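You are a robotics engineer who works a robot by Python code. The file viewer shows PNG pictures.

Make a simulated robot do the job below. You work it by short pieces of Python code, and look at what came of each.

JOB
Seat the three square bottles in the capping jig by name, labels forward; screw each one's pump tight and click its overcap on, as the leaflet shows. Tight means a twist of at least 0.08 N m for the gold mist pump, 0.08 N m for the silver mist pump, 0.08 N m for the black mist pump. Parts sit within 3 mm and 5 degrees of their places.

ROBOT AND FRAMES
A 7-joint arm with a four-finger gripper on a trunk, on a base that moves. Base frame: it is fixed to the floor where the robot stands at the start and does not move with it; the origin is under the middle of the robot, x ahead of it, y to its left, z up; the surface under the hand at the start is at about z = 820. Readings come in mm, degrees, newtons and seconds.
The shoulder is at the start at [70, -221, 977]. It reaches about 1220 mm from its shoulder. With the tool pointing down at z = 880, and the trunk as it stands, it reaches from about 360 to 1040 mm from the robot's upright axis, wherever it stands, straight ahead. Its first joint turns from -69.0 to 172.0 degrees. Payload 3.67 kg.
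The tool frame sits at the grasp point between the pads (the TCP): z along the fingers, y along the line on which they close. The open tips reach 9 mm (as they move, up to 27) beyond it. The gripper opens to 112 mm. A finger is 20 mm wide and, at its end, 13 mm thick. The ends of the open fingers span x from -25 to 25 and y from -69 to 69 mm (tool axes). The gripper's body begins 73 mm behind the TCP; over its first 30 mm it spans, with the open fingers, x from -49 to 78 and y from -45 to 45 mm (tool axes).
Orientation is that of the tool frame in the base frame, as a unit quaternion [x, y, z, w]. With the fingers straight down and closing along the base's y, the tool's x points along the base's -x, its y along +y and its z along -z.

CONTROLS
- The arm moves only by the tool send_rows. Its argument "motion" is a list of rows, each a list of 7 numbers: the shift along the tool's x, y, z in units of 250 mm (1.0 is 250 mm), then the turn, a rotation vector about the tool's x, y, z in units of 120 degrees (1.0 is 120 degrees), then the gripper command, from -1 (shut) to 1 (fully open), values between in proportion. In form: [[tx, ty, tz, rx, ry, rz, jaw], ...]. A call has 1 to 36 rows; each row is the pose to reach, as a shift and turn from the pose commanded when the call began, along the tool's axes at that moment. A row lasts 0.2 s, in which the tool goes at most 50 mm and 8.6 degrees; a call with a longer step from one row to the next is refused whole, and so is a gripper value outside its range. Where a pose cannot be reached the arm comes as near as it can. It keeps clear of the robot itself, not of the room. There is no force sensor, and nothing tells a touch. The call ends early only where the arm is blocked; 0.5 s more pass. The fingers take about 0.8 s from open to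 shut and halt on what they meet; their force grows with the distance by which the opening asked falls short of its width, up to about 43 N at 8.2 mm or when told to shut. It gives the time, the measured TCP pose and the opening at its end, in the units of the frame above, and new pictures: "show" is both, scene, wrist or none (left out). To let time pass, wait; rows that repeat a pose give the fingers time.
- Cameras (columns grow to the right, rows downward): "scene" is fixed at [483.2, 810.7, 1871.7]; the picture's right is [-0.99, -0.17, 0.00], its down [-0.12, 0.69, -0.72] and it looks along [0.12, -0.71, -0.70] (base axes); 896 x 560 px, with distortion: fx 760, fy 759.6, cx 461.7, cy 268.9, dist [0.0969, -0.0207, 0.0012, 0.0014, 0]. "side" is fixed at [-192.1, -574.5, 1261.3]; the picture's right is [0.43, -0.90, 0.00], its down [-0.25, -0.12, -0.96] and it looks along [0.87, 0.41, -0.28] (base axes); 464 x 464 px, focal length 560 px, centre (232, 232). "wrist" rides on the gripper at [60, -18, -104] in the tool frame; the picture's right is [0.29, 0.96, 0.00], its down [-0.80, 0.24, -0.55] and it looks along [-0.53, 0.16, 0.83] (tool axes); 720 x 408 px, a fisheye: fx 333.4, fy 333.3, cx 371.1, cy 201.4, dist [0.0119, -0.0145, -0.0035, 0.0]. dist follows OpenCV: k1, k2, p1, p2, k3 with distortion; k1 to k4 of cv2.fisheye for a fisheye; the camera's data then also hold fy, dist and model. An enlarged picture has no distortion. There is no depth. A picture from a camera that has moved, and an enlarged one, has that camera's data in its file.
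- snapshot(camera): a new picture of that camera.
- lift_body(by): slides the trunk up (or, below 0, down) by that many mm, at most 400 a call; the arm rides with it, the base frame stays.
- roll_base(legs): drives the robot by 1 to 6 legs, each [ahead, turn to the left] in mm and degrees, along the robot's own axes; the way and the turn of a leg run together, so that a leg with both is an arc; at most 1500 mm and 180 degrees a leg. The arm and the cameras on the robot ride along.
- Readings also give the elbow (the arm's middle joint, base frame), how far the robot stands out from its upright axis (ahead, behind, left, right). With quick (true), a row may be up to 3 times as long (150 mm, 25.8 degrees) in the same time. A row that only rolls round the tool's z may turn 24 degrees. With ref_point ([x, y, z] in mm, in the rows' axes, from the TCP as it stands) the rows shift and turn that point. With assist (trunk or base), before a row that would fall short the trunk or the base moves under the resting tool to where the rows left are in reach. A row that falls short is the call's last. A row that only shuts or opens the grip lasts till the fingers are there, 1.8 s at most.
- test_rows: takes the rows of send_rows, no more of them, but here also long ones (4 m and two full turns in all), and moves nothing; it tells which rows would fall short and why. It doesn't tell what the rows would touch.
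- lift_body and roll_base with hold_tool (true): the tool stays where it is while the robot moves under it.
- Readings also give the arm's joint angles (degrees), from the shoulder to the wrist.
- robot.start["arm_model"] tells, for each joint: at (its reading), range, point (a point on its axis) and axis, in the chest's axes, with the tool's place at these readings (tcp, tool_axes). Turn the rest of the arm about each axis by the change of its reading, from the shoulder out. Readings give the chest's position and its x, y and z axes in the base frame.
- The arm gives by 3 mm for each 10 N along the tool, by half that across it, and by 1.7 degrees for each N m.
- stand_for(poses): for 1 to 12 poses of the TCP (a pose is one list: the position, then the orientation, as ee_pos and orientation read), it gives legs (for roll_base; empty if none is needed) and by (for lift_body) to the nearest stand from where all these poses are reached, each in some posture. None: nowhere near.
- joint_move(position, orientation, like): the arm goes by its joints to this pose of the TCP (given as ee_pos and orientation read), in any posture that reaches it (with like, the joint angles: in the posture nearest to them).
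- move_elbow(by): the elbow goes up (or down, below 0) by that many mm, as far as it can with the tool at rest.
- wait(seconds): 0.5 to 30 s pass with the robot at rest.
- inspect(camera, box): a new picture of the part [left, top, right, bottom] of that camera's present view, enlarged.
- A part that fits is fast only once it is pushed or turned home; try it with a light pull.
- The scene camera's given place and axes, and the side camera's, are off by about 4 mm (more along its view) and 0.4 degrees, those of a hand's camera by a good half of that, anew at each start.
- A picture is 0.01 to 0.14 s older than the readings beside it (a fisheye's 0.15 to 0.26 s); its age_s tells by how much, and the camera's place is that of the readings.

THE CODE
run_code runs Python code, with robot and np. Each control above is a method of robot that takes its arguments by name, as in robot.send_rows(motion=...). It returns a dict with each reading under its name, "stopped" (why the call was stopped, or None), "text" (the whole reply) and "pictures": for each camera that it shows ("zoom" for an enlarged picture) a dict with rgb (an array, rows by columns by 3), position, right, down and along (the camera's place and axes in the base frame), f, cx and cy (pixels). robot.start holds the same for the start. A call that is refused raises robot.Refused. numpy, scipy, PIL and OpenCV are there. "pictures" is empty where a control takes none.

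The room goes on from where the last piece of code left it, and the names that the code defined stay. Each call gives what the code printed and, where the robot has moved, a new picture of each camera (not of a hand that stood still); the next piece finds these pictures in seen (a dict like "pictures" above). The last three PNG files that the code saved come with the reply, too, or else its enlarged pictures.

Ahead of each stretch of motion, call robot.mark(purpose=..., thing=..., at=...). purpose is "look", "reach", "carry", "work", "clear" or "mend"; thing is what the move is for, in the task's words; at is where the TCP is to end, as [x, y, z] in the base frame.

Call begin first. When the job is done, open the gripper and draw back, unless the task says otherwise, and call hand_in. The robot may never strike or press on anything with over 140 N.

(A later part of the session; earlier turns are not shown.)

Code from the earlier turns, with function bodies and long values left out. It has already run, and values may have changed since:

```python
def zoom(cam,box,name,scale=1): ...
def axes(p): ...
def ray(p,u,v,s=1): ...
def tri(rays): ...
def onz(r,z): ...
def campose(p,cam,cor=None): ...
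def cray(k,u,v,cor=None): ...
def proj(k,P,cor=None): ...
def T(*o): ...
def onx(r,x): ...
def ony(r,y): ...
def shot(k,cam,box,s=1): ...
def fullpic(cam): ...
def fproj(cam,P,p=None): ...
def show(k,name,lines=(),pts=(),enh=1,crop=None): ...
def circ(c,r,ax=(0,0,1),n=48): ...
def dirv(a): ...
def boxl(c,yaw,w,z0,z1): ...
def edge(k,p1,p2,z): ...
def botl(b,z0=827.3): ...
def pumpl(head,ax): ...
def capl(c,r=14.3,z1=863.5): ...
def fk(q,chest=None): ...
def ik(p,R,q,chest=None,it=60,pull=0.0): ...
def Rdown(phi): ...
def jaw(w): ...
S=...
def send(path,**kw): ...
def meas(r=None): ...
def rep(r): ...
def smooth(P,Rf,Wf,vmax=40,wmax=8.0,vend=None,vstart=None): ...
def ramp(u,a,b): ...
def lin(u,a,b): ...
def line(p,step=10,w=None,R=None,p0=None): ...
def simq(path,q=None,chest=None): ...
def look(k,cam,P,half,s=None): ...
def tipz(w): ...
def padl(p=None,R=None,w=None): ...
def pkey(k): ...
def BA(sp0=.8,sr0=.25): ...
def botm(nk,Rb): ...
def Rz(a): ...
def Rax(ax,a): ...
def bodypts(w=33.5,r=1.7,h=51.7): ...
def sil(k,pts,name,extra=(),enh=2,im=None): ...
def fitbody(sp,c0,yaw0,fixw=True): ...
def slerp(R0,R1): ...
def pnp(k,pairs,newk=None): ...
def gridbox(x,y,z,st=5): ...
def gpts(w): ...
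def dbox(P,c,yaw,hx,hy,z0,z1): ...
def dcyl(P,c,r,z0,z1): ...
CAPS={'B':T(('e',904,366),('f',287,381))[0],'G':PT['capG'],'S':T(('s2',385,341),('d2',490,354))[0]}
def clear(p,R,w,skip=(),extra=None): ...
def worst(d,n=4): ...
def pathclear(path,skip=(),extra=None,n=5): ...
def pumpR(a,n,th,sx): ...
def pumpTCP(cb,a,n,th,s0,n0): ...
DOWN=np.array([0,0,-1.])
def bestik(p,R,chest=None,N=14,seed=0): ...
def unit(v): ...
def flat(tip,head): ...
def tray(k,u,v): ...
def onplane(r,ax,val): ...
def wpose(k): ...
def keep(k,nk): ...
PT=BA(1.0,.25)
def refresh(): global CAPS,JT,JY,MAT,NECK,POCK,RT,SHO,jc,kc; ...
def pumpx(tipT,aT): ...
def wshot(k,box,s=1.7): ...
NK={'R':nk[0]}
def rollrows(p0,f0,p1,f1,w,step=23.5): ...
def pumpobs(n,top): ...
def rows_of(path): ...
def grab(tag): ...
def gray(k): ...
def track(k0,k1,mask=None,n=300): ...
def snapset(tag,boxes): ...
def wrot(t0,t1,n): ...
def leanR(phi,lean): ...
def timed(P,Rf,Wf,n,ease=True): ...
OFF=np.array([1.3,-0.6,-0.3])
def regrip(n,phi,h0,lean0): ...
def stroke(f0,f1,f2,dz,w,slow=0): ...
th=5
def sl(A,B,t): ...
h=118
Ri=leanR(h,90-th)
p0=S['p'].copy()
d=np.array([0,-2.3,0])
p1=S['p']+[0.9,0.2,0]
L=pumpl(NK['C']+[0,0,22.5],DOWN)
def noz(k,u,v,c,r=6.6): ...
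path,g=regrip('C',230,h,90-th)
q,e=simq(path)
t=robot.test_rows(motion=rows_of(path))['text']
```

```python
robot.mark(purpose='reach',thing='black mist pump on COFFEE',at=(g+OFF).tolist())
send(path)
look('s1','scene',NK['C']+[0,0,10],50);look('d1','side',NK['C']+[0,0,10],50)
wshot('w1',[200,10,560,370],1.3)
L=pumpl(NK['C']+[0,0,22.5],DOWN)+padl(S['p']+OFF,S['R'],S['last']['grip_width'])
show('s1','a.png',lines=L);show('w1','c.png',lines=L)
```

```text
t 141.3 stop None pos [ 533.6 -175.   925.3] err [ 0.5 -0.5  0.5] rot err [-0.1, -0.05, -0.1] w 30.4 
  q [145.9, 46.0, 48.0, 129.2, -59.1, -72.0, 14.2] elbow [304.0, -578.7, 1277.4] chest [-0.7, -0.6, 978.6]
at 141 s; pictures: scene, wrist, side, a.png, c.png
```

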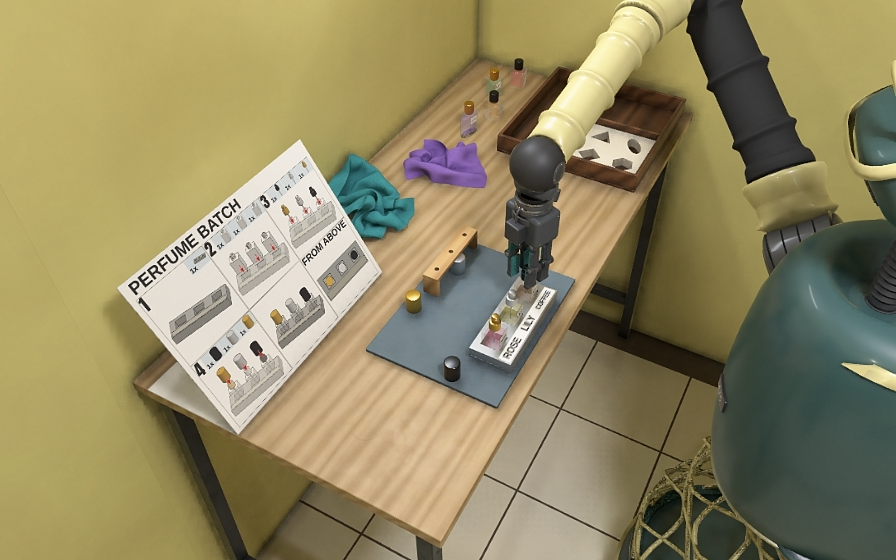

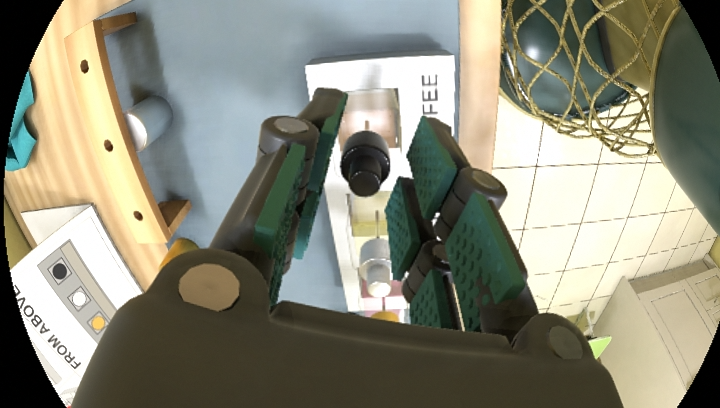

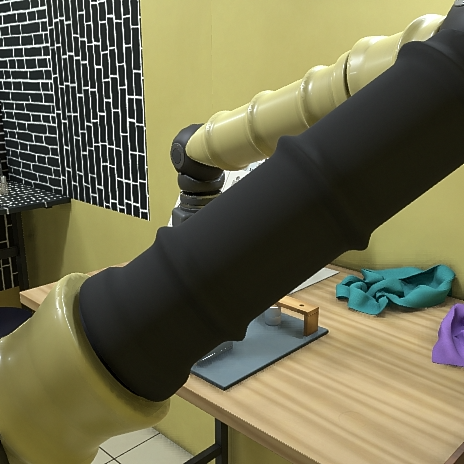

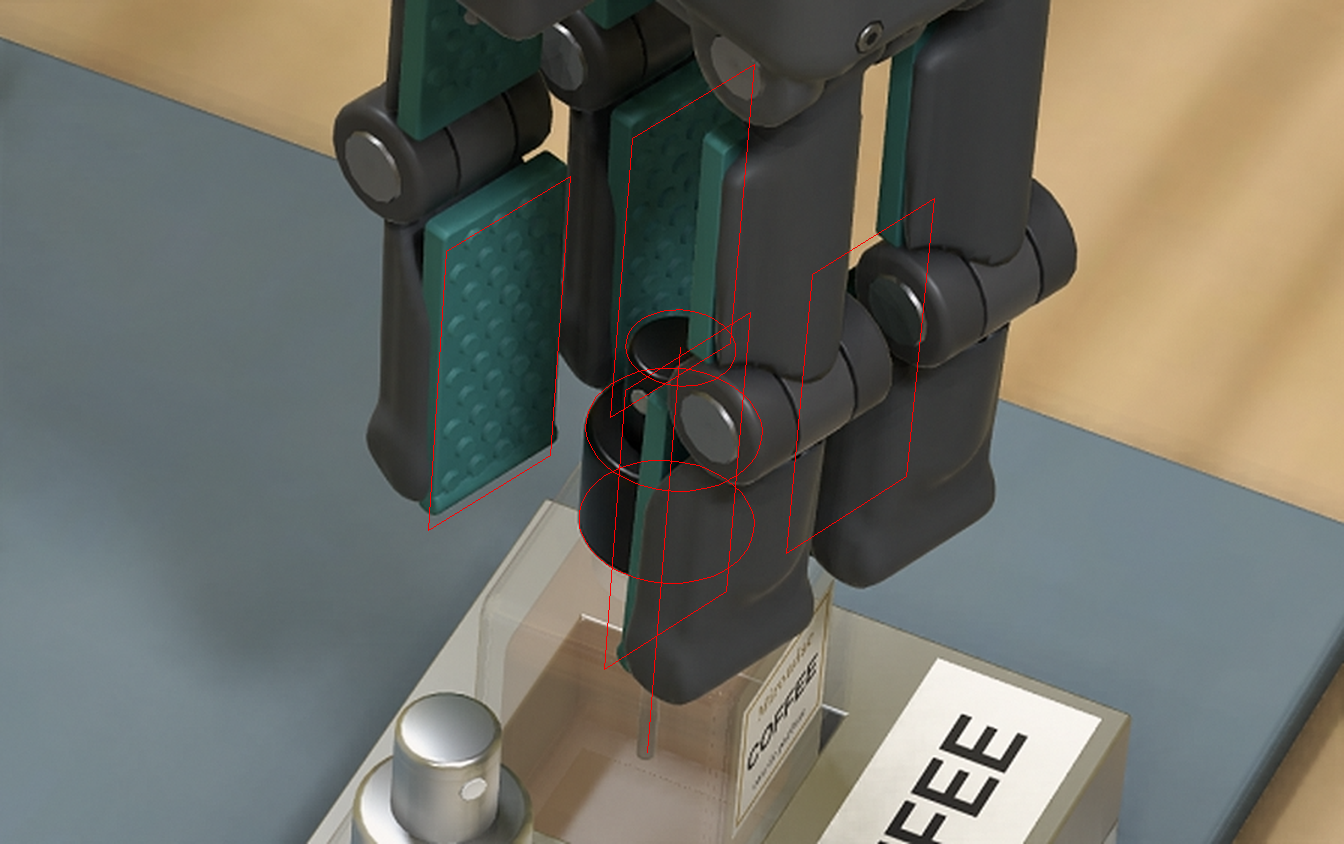

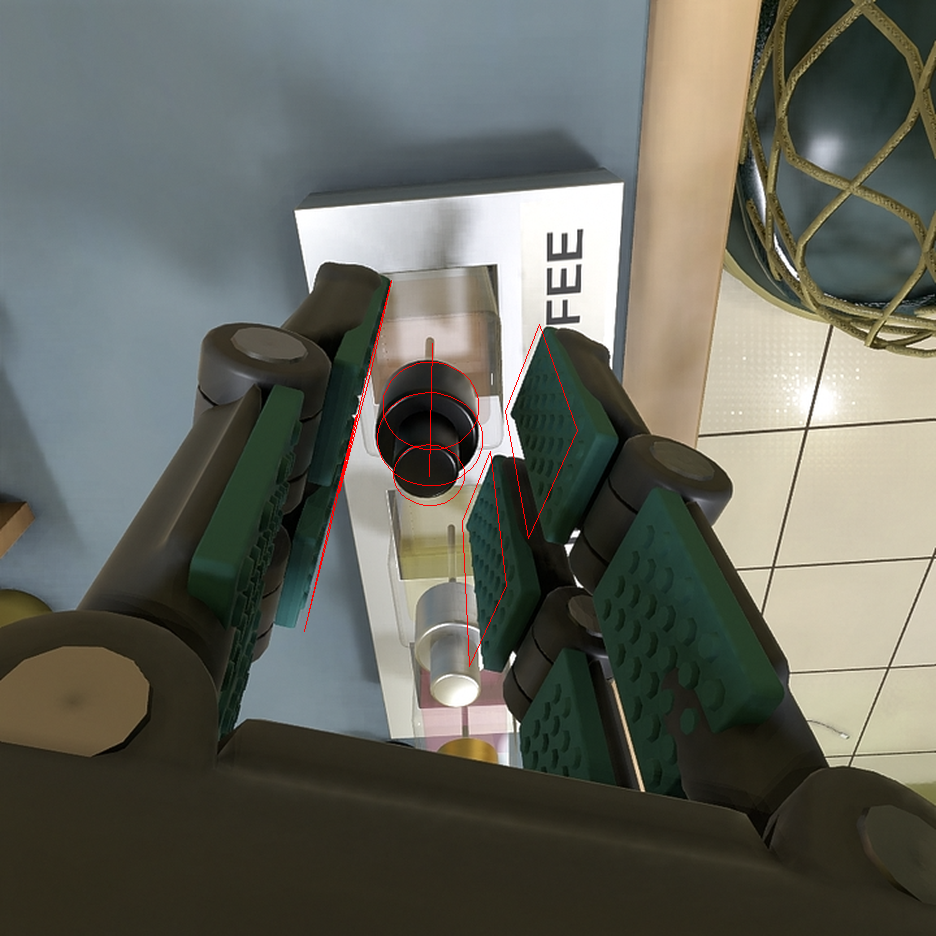

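```python
g=S['p']+[0.6,0.3,-0.3]
robot.mark(purpose='work',thing='screw the black mist pump onto COFFEE',at=(g+OFF-[0,0,0.9]).tolist())
send([(g,S['R'],31),(g,S['R'],14.5)])
fw=rollrows(g,230,g+[0,0,-0.9],90,14.5,step=19)
t=robot.test_rows(motion=rows_of(fw))['text'];print(t[:100])
if 'every row' in t: send(fw)
look('s1','scene',NK['C']+[0,0,10],50)
wshot('w1',[200,10,560,370],1.3)
L=pumpl(NK['C']+[0,0,21.6],DOWN)
show('s1','a.png',lines=L);show('w1','c.png',lines=L)
```

```text
t 142.2 stop None pos [ 534.9 -174.3  926.2] err [ 1.2 -0.1  1.7] rot err [-0.1, -0.05, -0.1] w 18.4 
  q [145.8, 45.7, 48.0, 129.1, -59.1, -71.9, 14.3] elbow [306.1, -576.6, 1280.9] chest [-0.6, -0.8, 978.6]
every row is in reach
t 144.2 stop None pos [ 534.4 -174.9  925. ] err [ 0.7 -0.7  1.4] rot err [-0.16, -0.16, -0.08] w 18.4 
  q [163.4, 25.7, 23.4, 129.2, -39.4, -51.7, 135.0] elbow [239.6, -432.7, 1423.7] chest [-0.2, -0.7, 977.2]
at 144 s; pictures: scene, wrist, side, a.png, c.png
```

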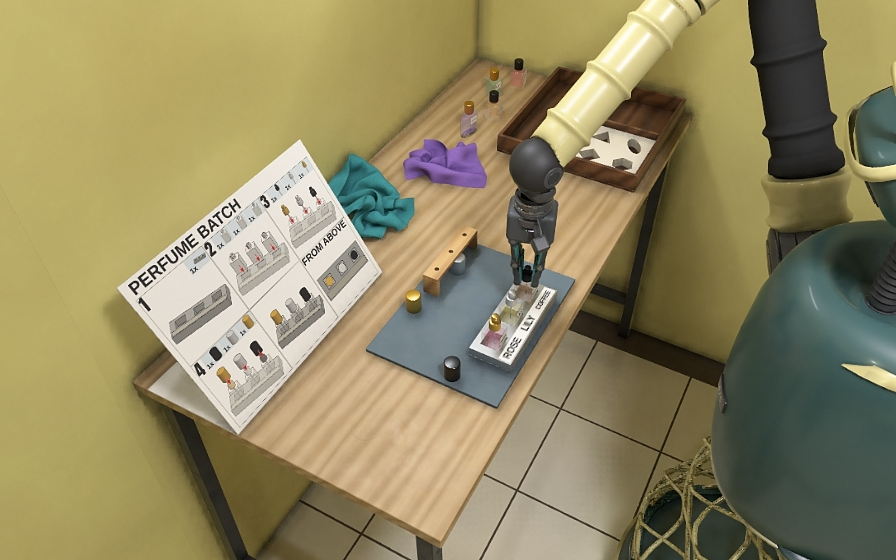

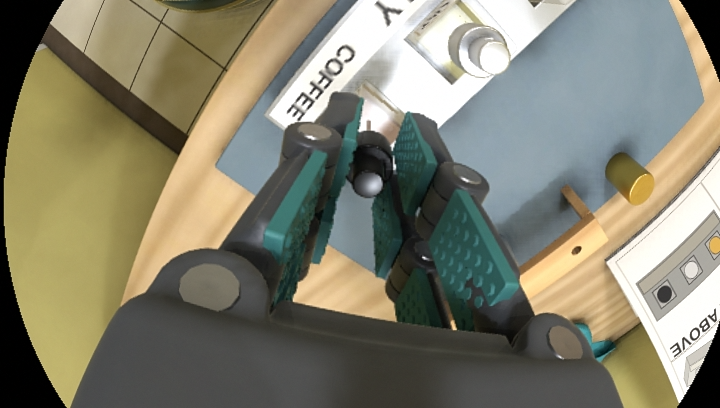

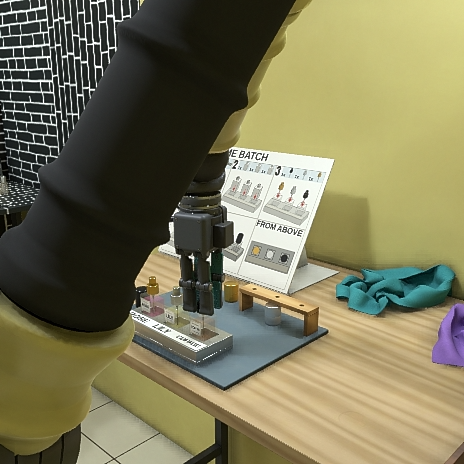

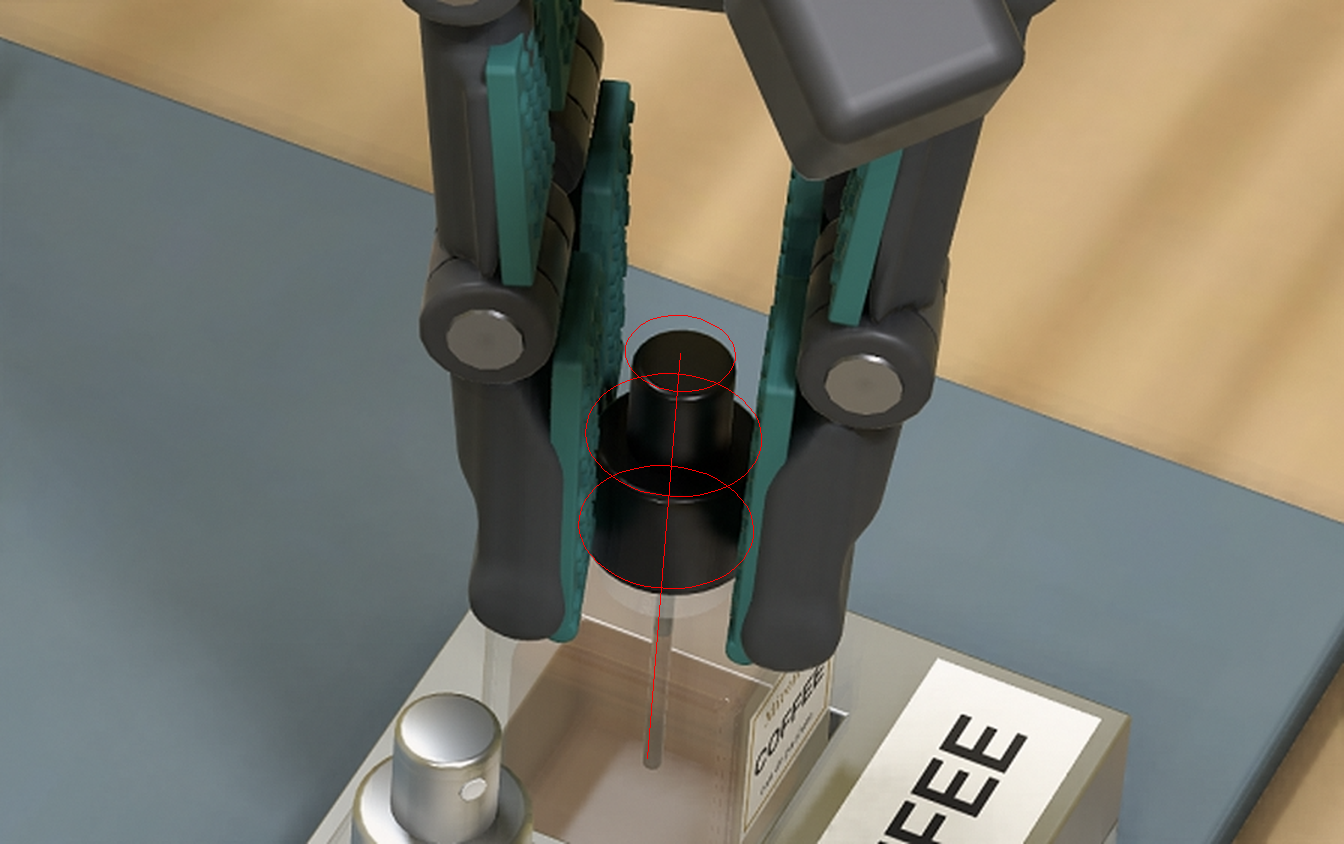

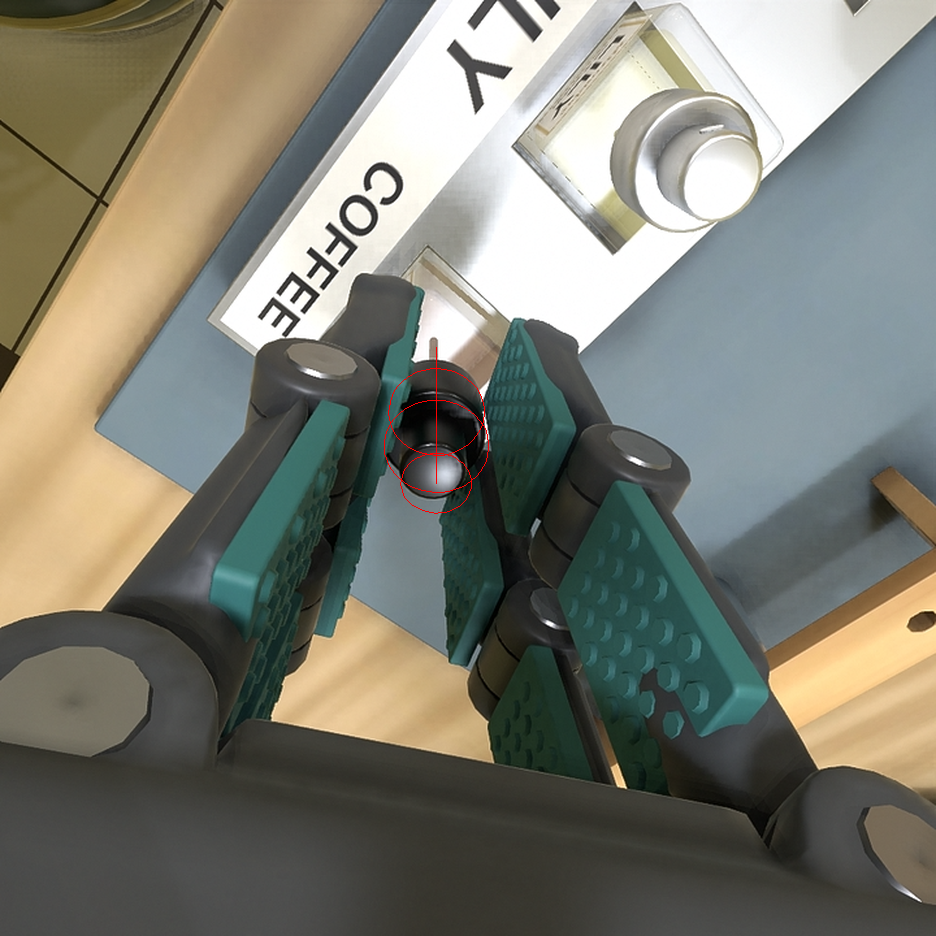

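```python
robot.mark(purpose='work',thing='screw the black mist pump onto COFFEE',at=(S['p']+OFF-[0,0,2.2]).tolist())
ok=stroke(90,395,80,2.2,14.5)
look('s1','scene',NK['C']+[0,0,10],50);look('d1','side',NK['C']+[0,0,-10],50)
wshot('w1',[200,10,560,370],1.3)
L=pumpl(NK['C']+[0,0,19.4],DOWN)
show('s1','a.png',lines=L);show('d1','b.png',lines=L);show('w1','c.png',lines=L)
```

```text
t 147.7 stop None pos [ 534.9 -174.8  924.7] err [ 1.2 -0.6  1.1] rot err [0.07, -0.22, 0.28] w 29.4 
  q [127.8, 53.0, 69.5, 129.2, -66.4, -84.6, -144.3] elbow [344.1, -615.0, 1177.9] chest [-0.1, 0.9, 977.4]
t 151.9 stop None pos [ 534.8 -174.   921.8] err [1.1 0.2 0.4] rot err [-0.25, -0.06, -0.39] w 17.8 
  q [163.9, 24.0, 22.0, 129.2, -37.6, -50.3, 143.3] elbow [235.9, -424.2, 1430.2] chest [-0.4, -0.9, 976.3]
at 152 s; pictures: scene, wrist, side, a.png, b.png, c.png
```

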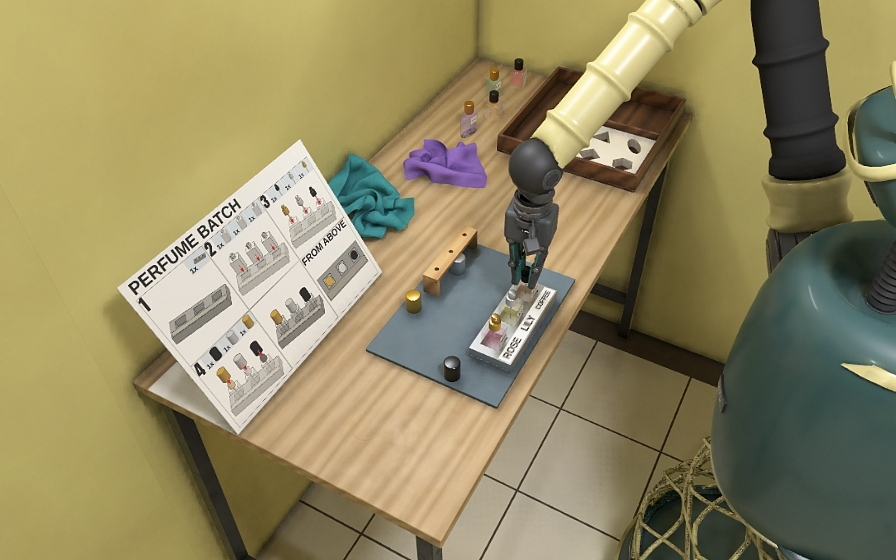

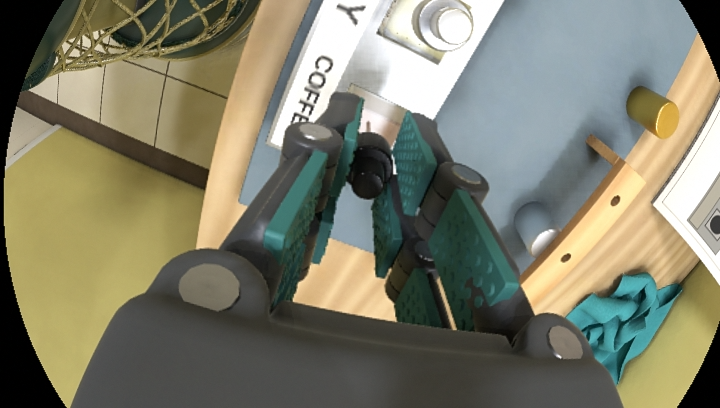

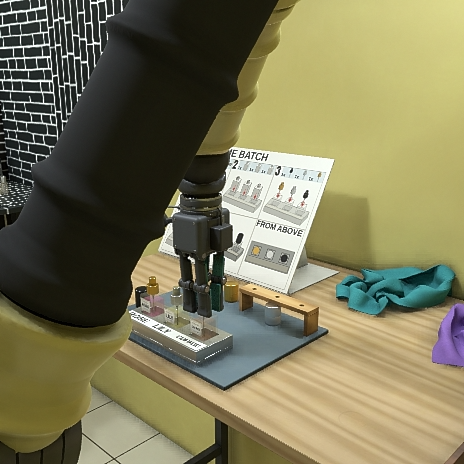

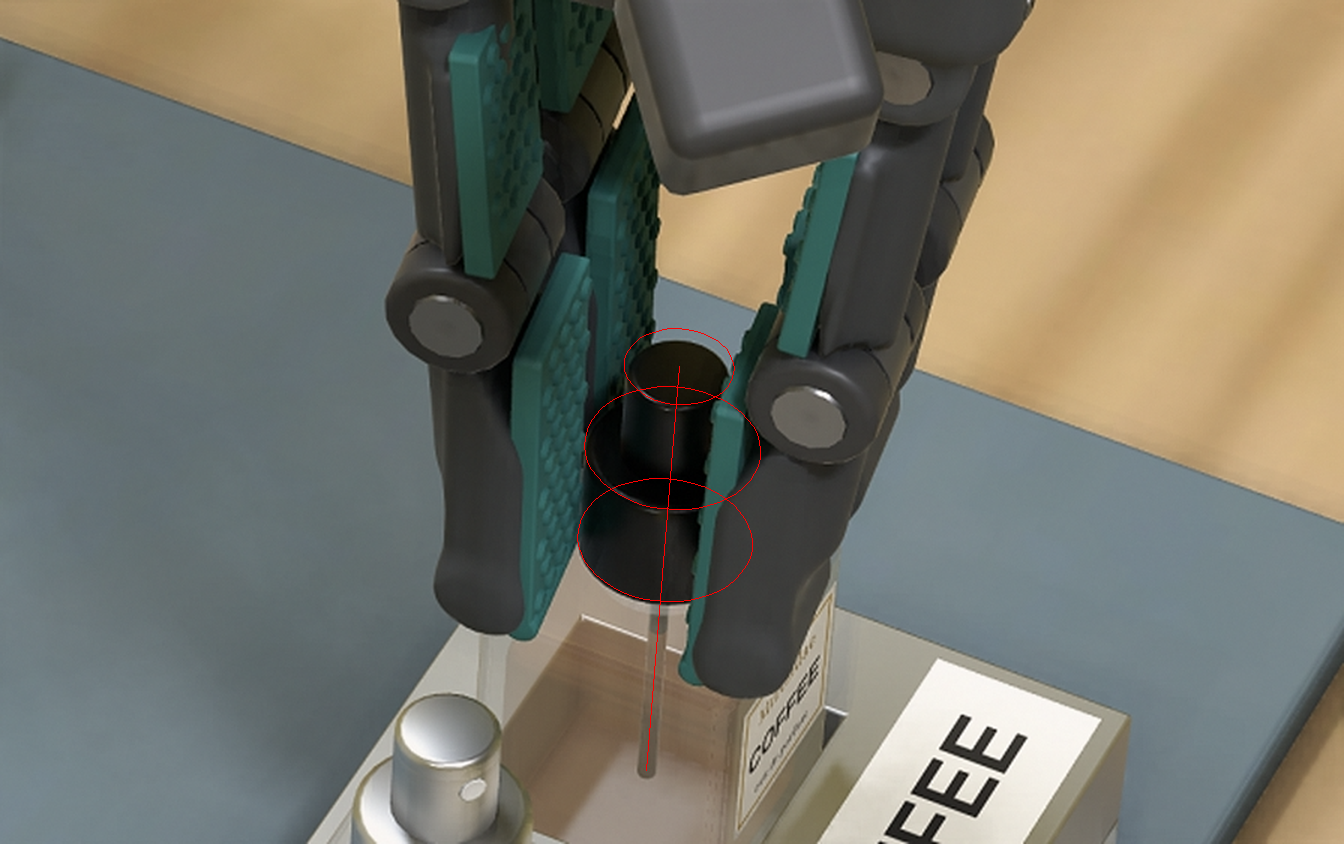

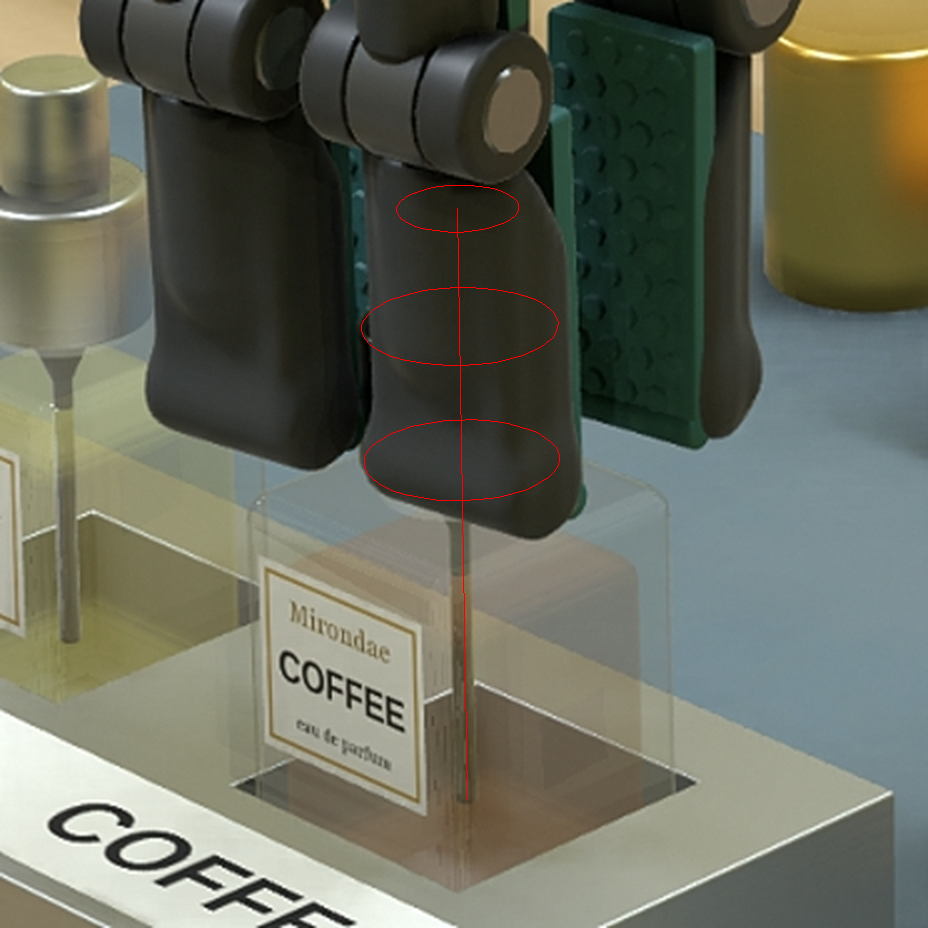

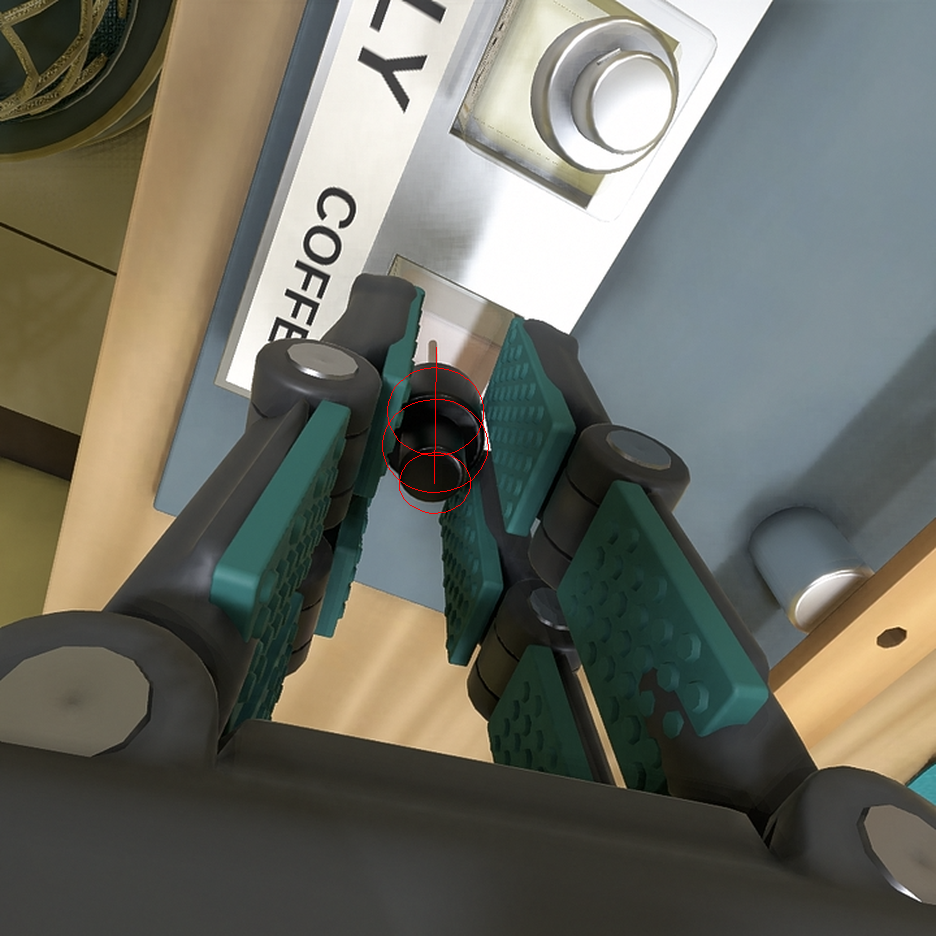

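```python
robot.mark(purpose='work',thing='screw the black mist pump tight on COFFEE',at=(S['p']+OFF-[0,0,2.2]).tolist())
ok=stroke(80,395,90,2.2,13.0,slow=44)
look('s1','scene',NK['C']+[0,0,0],50);look('d1','side',NK['C']+[0,0,-10],50)
wshot('w1',[200,10,560,370],1.3)
L=pumpl(NK['C']+[0,0,17.5],DOWN)
show('s1','a.png',lines=L);show('d1','b.png',lines=L);show('w1','c.png',lines=L)
```

```text
t 155.7 stop None pos [ 534.5 -173.7  922. ] err [0.8 0.5 0.6] rot err [0.03, -0.11, 0.28] w 30.6 
  q [127.1, 53.1, 70.1, 129.3, -66.7, -84.9, -144.0] elbow [349.0, -617.6, 1173.4] chest [-0.5, -1.1, 976.4]
t 160.1 stop None pos [ 534.6 -174.4  921.4] err [ 0.9 -0.2  2.2] rot err [-0.41, -0.08, 0.0] w 18.2 
  q [162.0, 27.3, 24.9, 129.3, -42.0, -52.7, 137.3] elbow [244.6, -448.4, 1414.1] chest [-0.6, -0.6, 976.7]
at 160 s; pictures: scene, wrist, side, a.png, b.png, c.png
```

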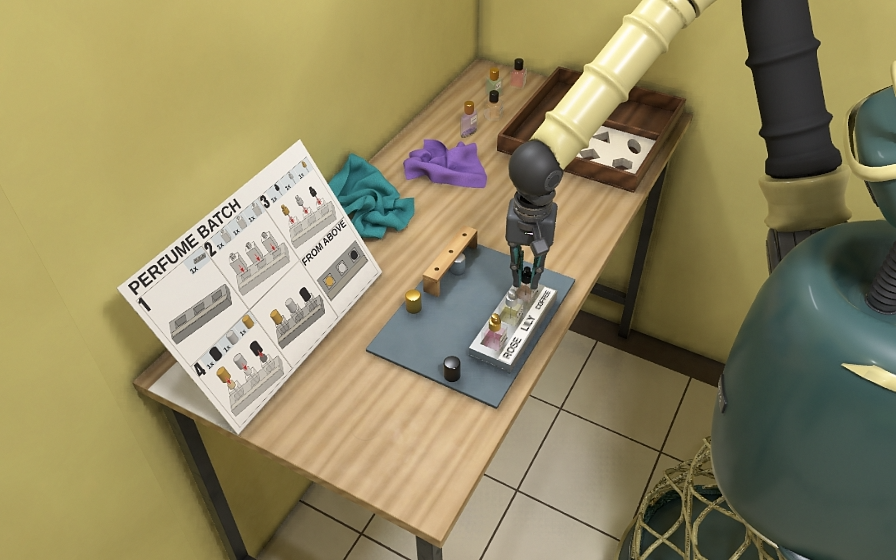

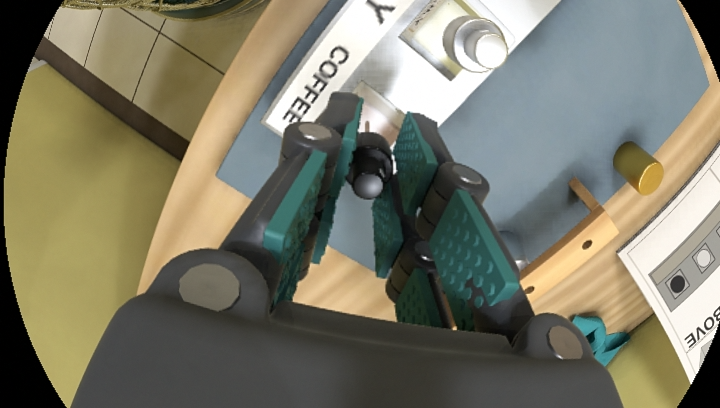

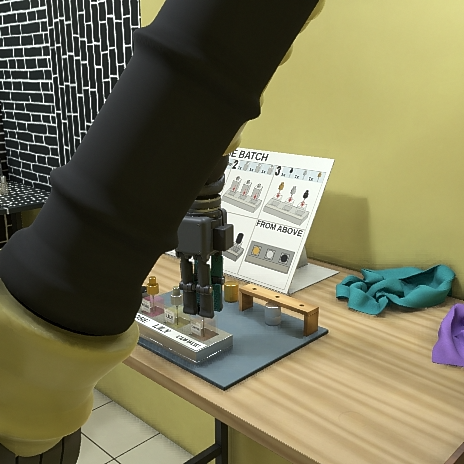

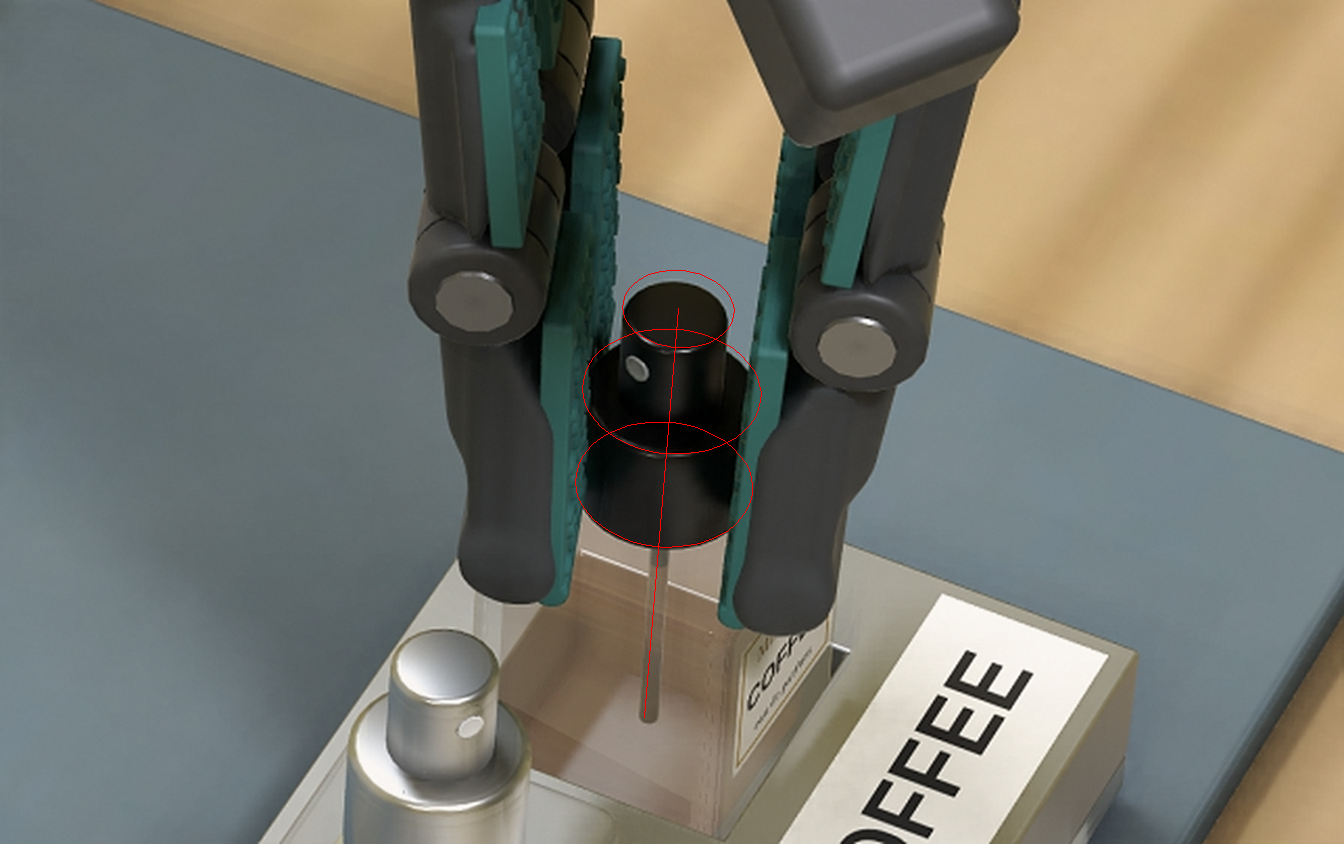

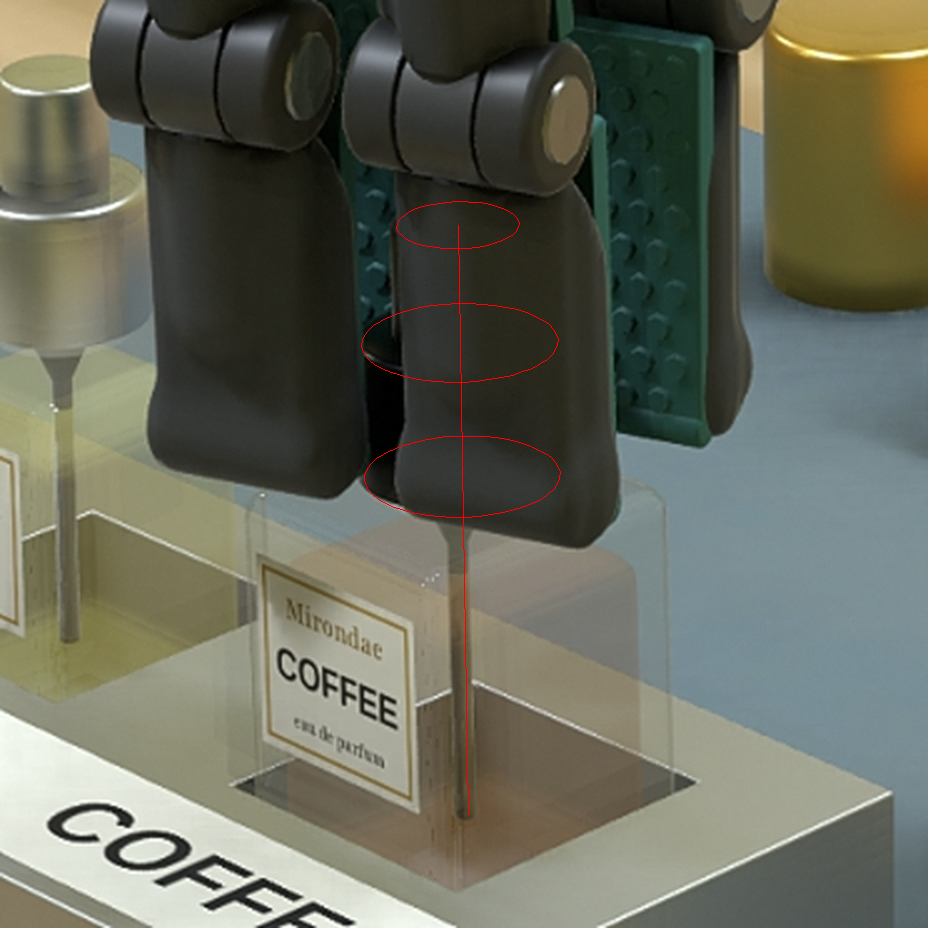

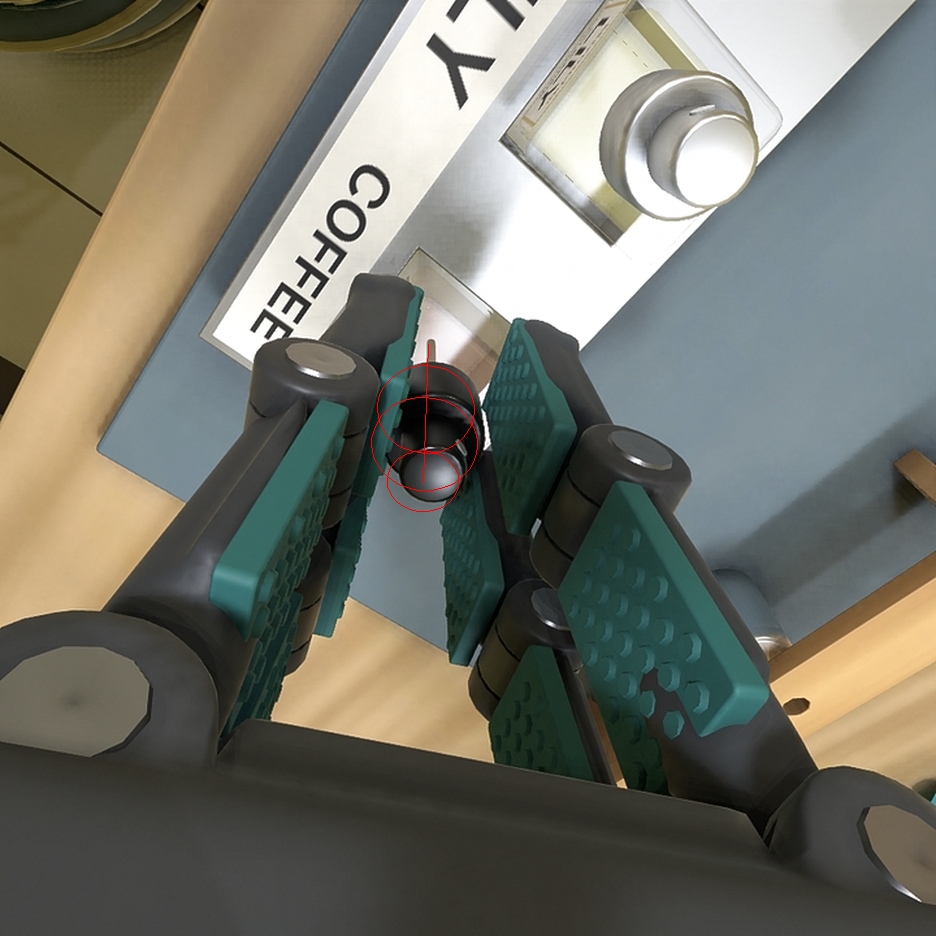

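```python
print('nozzle',noz('s1',637,368,NK['C']+[0.3,0.6,0]))
print(CAPS)
look('s1','scene',np.array([705,-180,850]),85);look('d1','side',np.array([705,-180,850]),85)
L=capl(CAPS['G'])+capl(CAPS['S'])
pts=[PT[k] for k in('kFL','kBL','kFR','kBR')]
show('s1','a.png',lines=L,pts=pts);show('d1','b.png',lines=L,pts=pts)
shot('lf','side',[150,140,345,300],2);show('lf','c.png')
```

```text
nozzle (55.9, 914.1)
{'B': array([637.6,  14.8, 863.7]), 'G': array([ 735.9, -127.4,  863.6]), 'S': array([ 672.3, -240.3,  863. ])}
at 160 s; pictures: a.png, b.png, c.png
```

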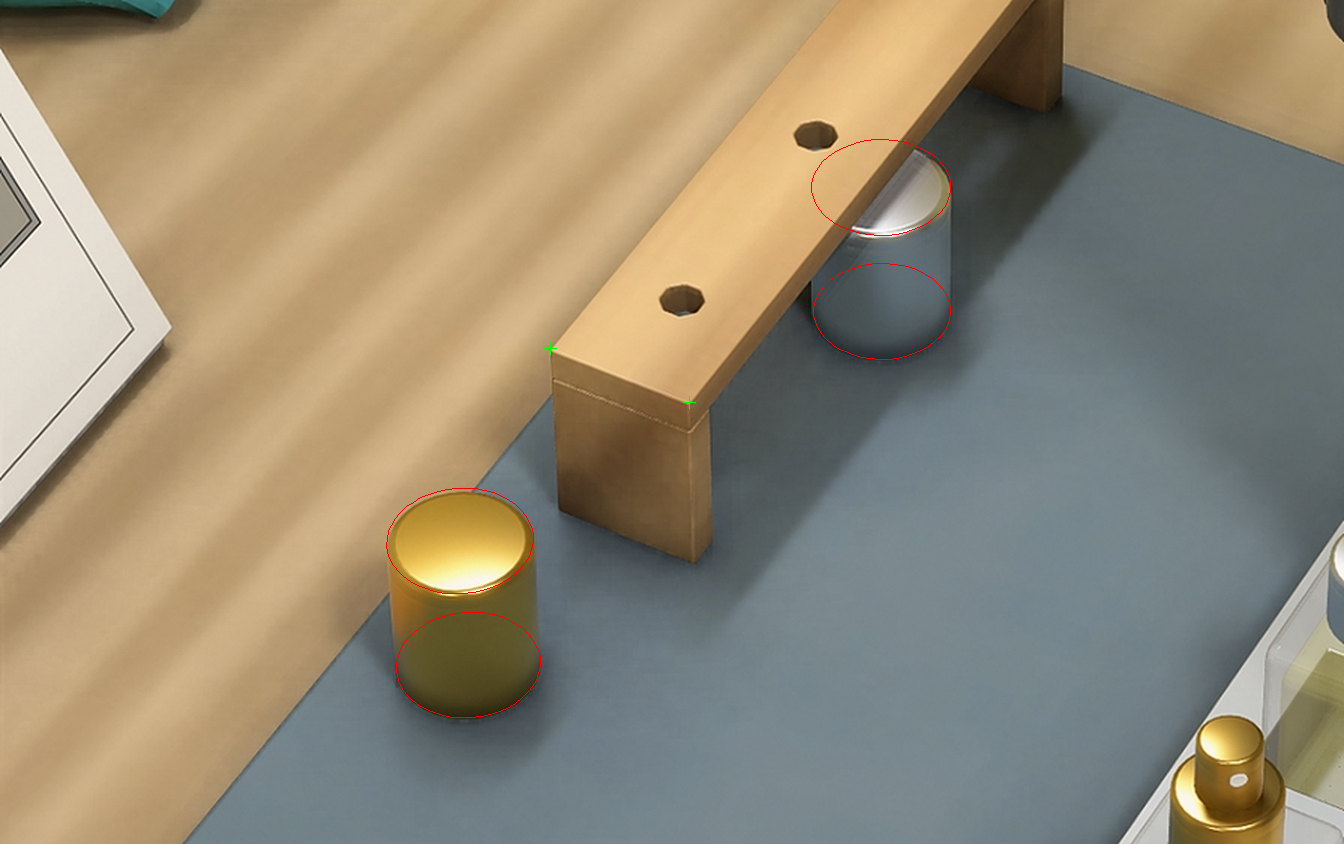

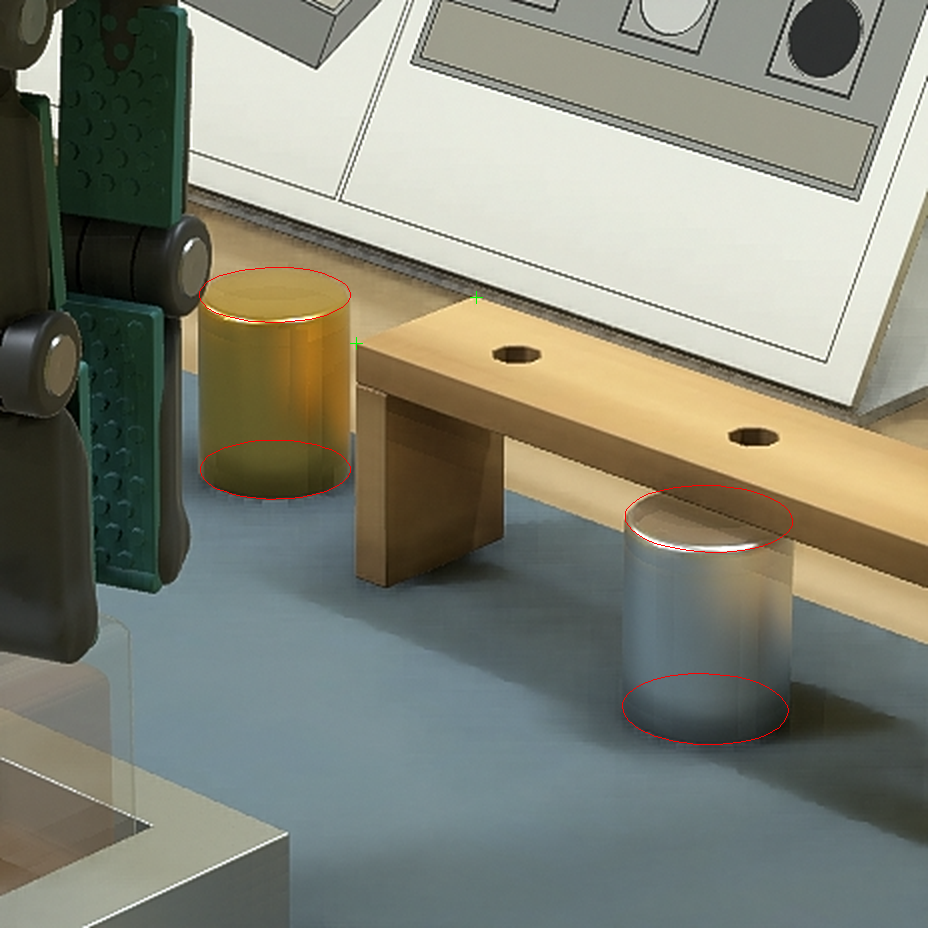

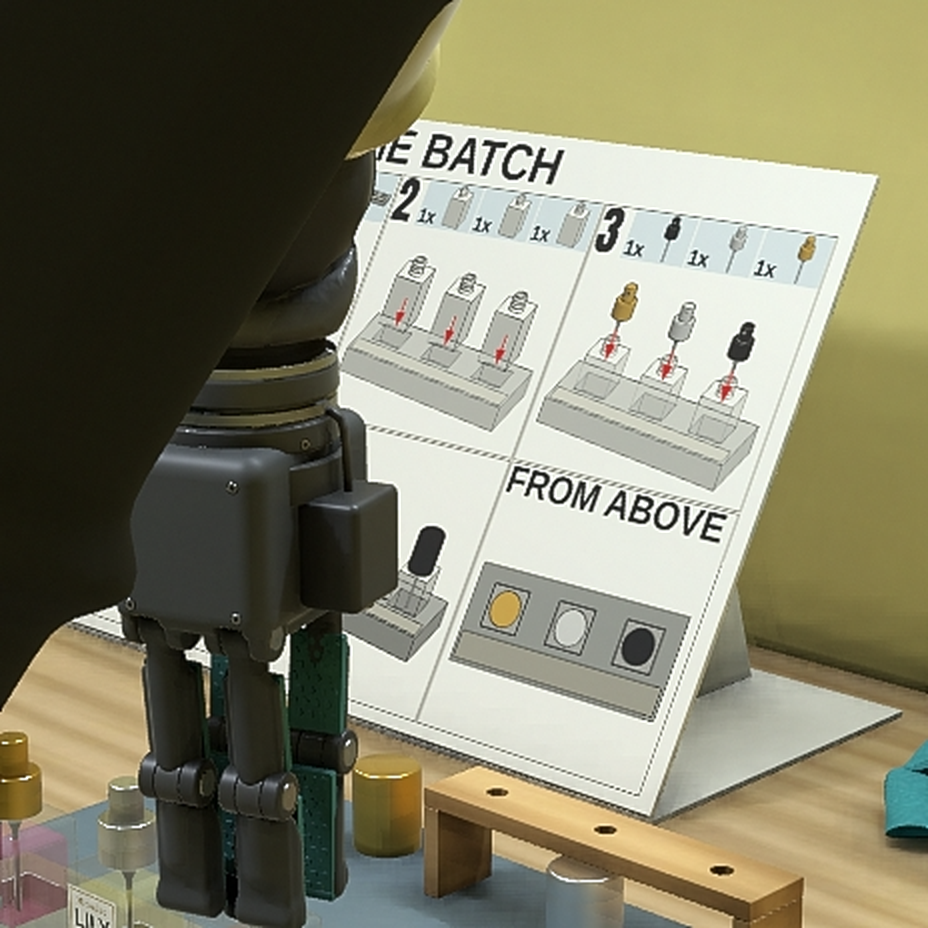

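```python
NK['C']=np.array([534.7,-174.6,901.]);pumpobs('C',918.5)
g0=S['p'].copy();R1=Rdown(93.3)
robot.mark(purpose='work',thing='black mist pump on COFFEE',at=(g0+OFF).tolist())
send([(g0,R1,13)])
Rc=Rdown(90);pg=np.r_[CAPS['G'][:2],867.0]
e=pg-OFF
path=[(g0,R1,36)]+smooth([g0,g0+[0,0,37],[630,-160,960],e+[-6,-2,55],e+[0,0,26],e],lambda u:sl(R1,Rc,lin(u,.25,.7)),lambda u:36+6*lin(u,.3,.6),vend=6)
print(len(path),pathclear([(p+OFF,R,w) for p,R,w in path],n=7));q,er=simq(path);print(er,np.round(q[-1]))
print([np.round(p).tolist() for p,_,_ in path])
t=robot.test_rows(motion=rows_of(path))['text'];print(t[:100])
```

```text
t 160.7 stop None pos [ 535.  -175.9  919.3] err [ 1.3 -1.7  0.1] rot err [0.0, -0.16, -0.06] w 18.2 
  q [161.7, 28.2, 25.3, 129.3, -42.5, -53.0, 134.5] elbow [248.8, -453.0, 1409.7] chest [-0.5, -1.3, 976.7]
12 [('botC', (5.0, 0)), ('capG', (7.2, 9)), ('pumpC', (7.7, 0)), ('neckC', (9.6, 0)), ('rack', (10.3, 9)), ('racklegs', (10.3, 9)), ('mat', (12.3, 11))]
2.8762823217613513e-05 [142.  17.  27. 103. -38. -53. 128.]
[[534.0, -174.0, 919.0], [534.0, -174.0, 935.0], [539.0, -174.0, 957.0], [577.0, -169.0, 959.0], [615.0, -163.0, 960.0], [652.0, -155.0, 957.0], [687.0, -144.0, 947.0], [720.0, -132.0, 931.0], [733.0, -127.0, 905.0], [735.0, -127.0, 886.0], [735.0, -127.0, 875.0], [735.0, -127.0, 867.0]]
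every row is in reach
at 161 s; pictures: scene, wrist, side
```

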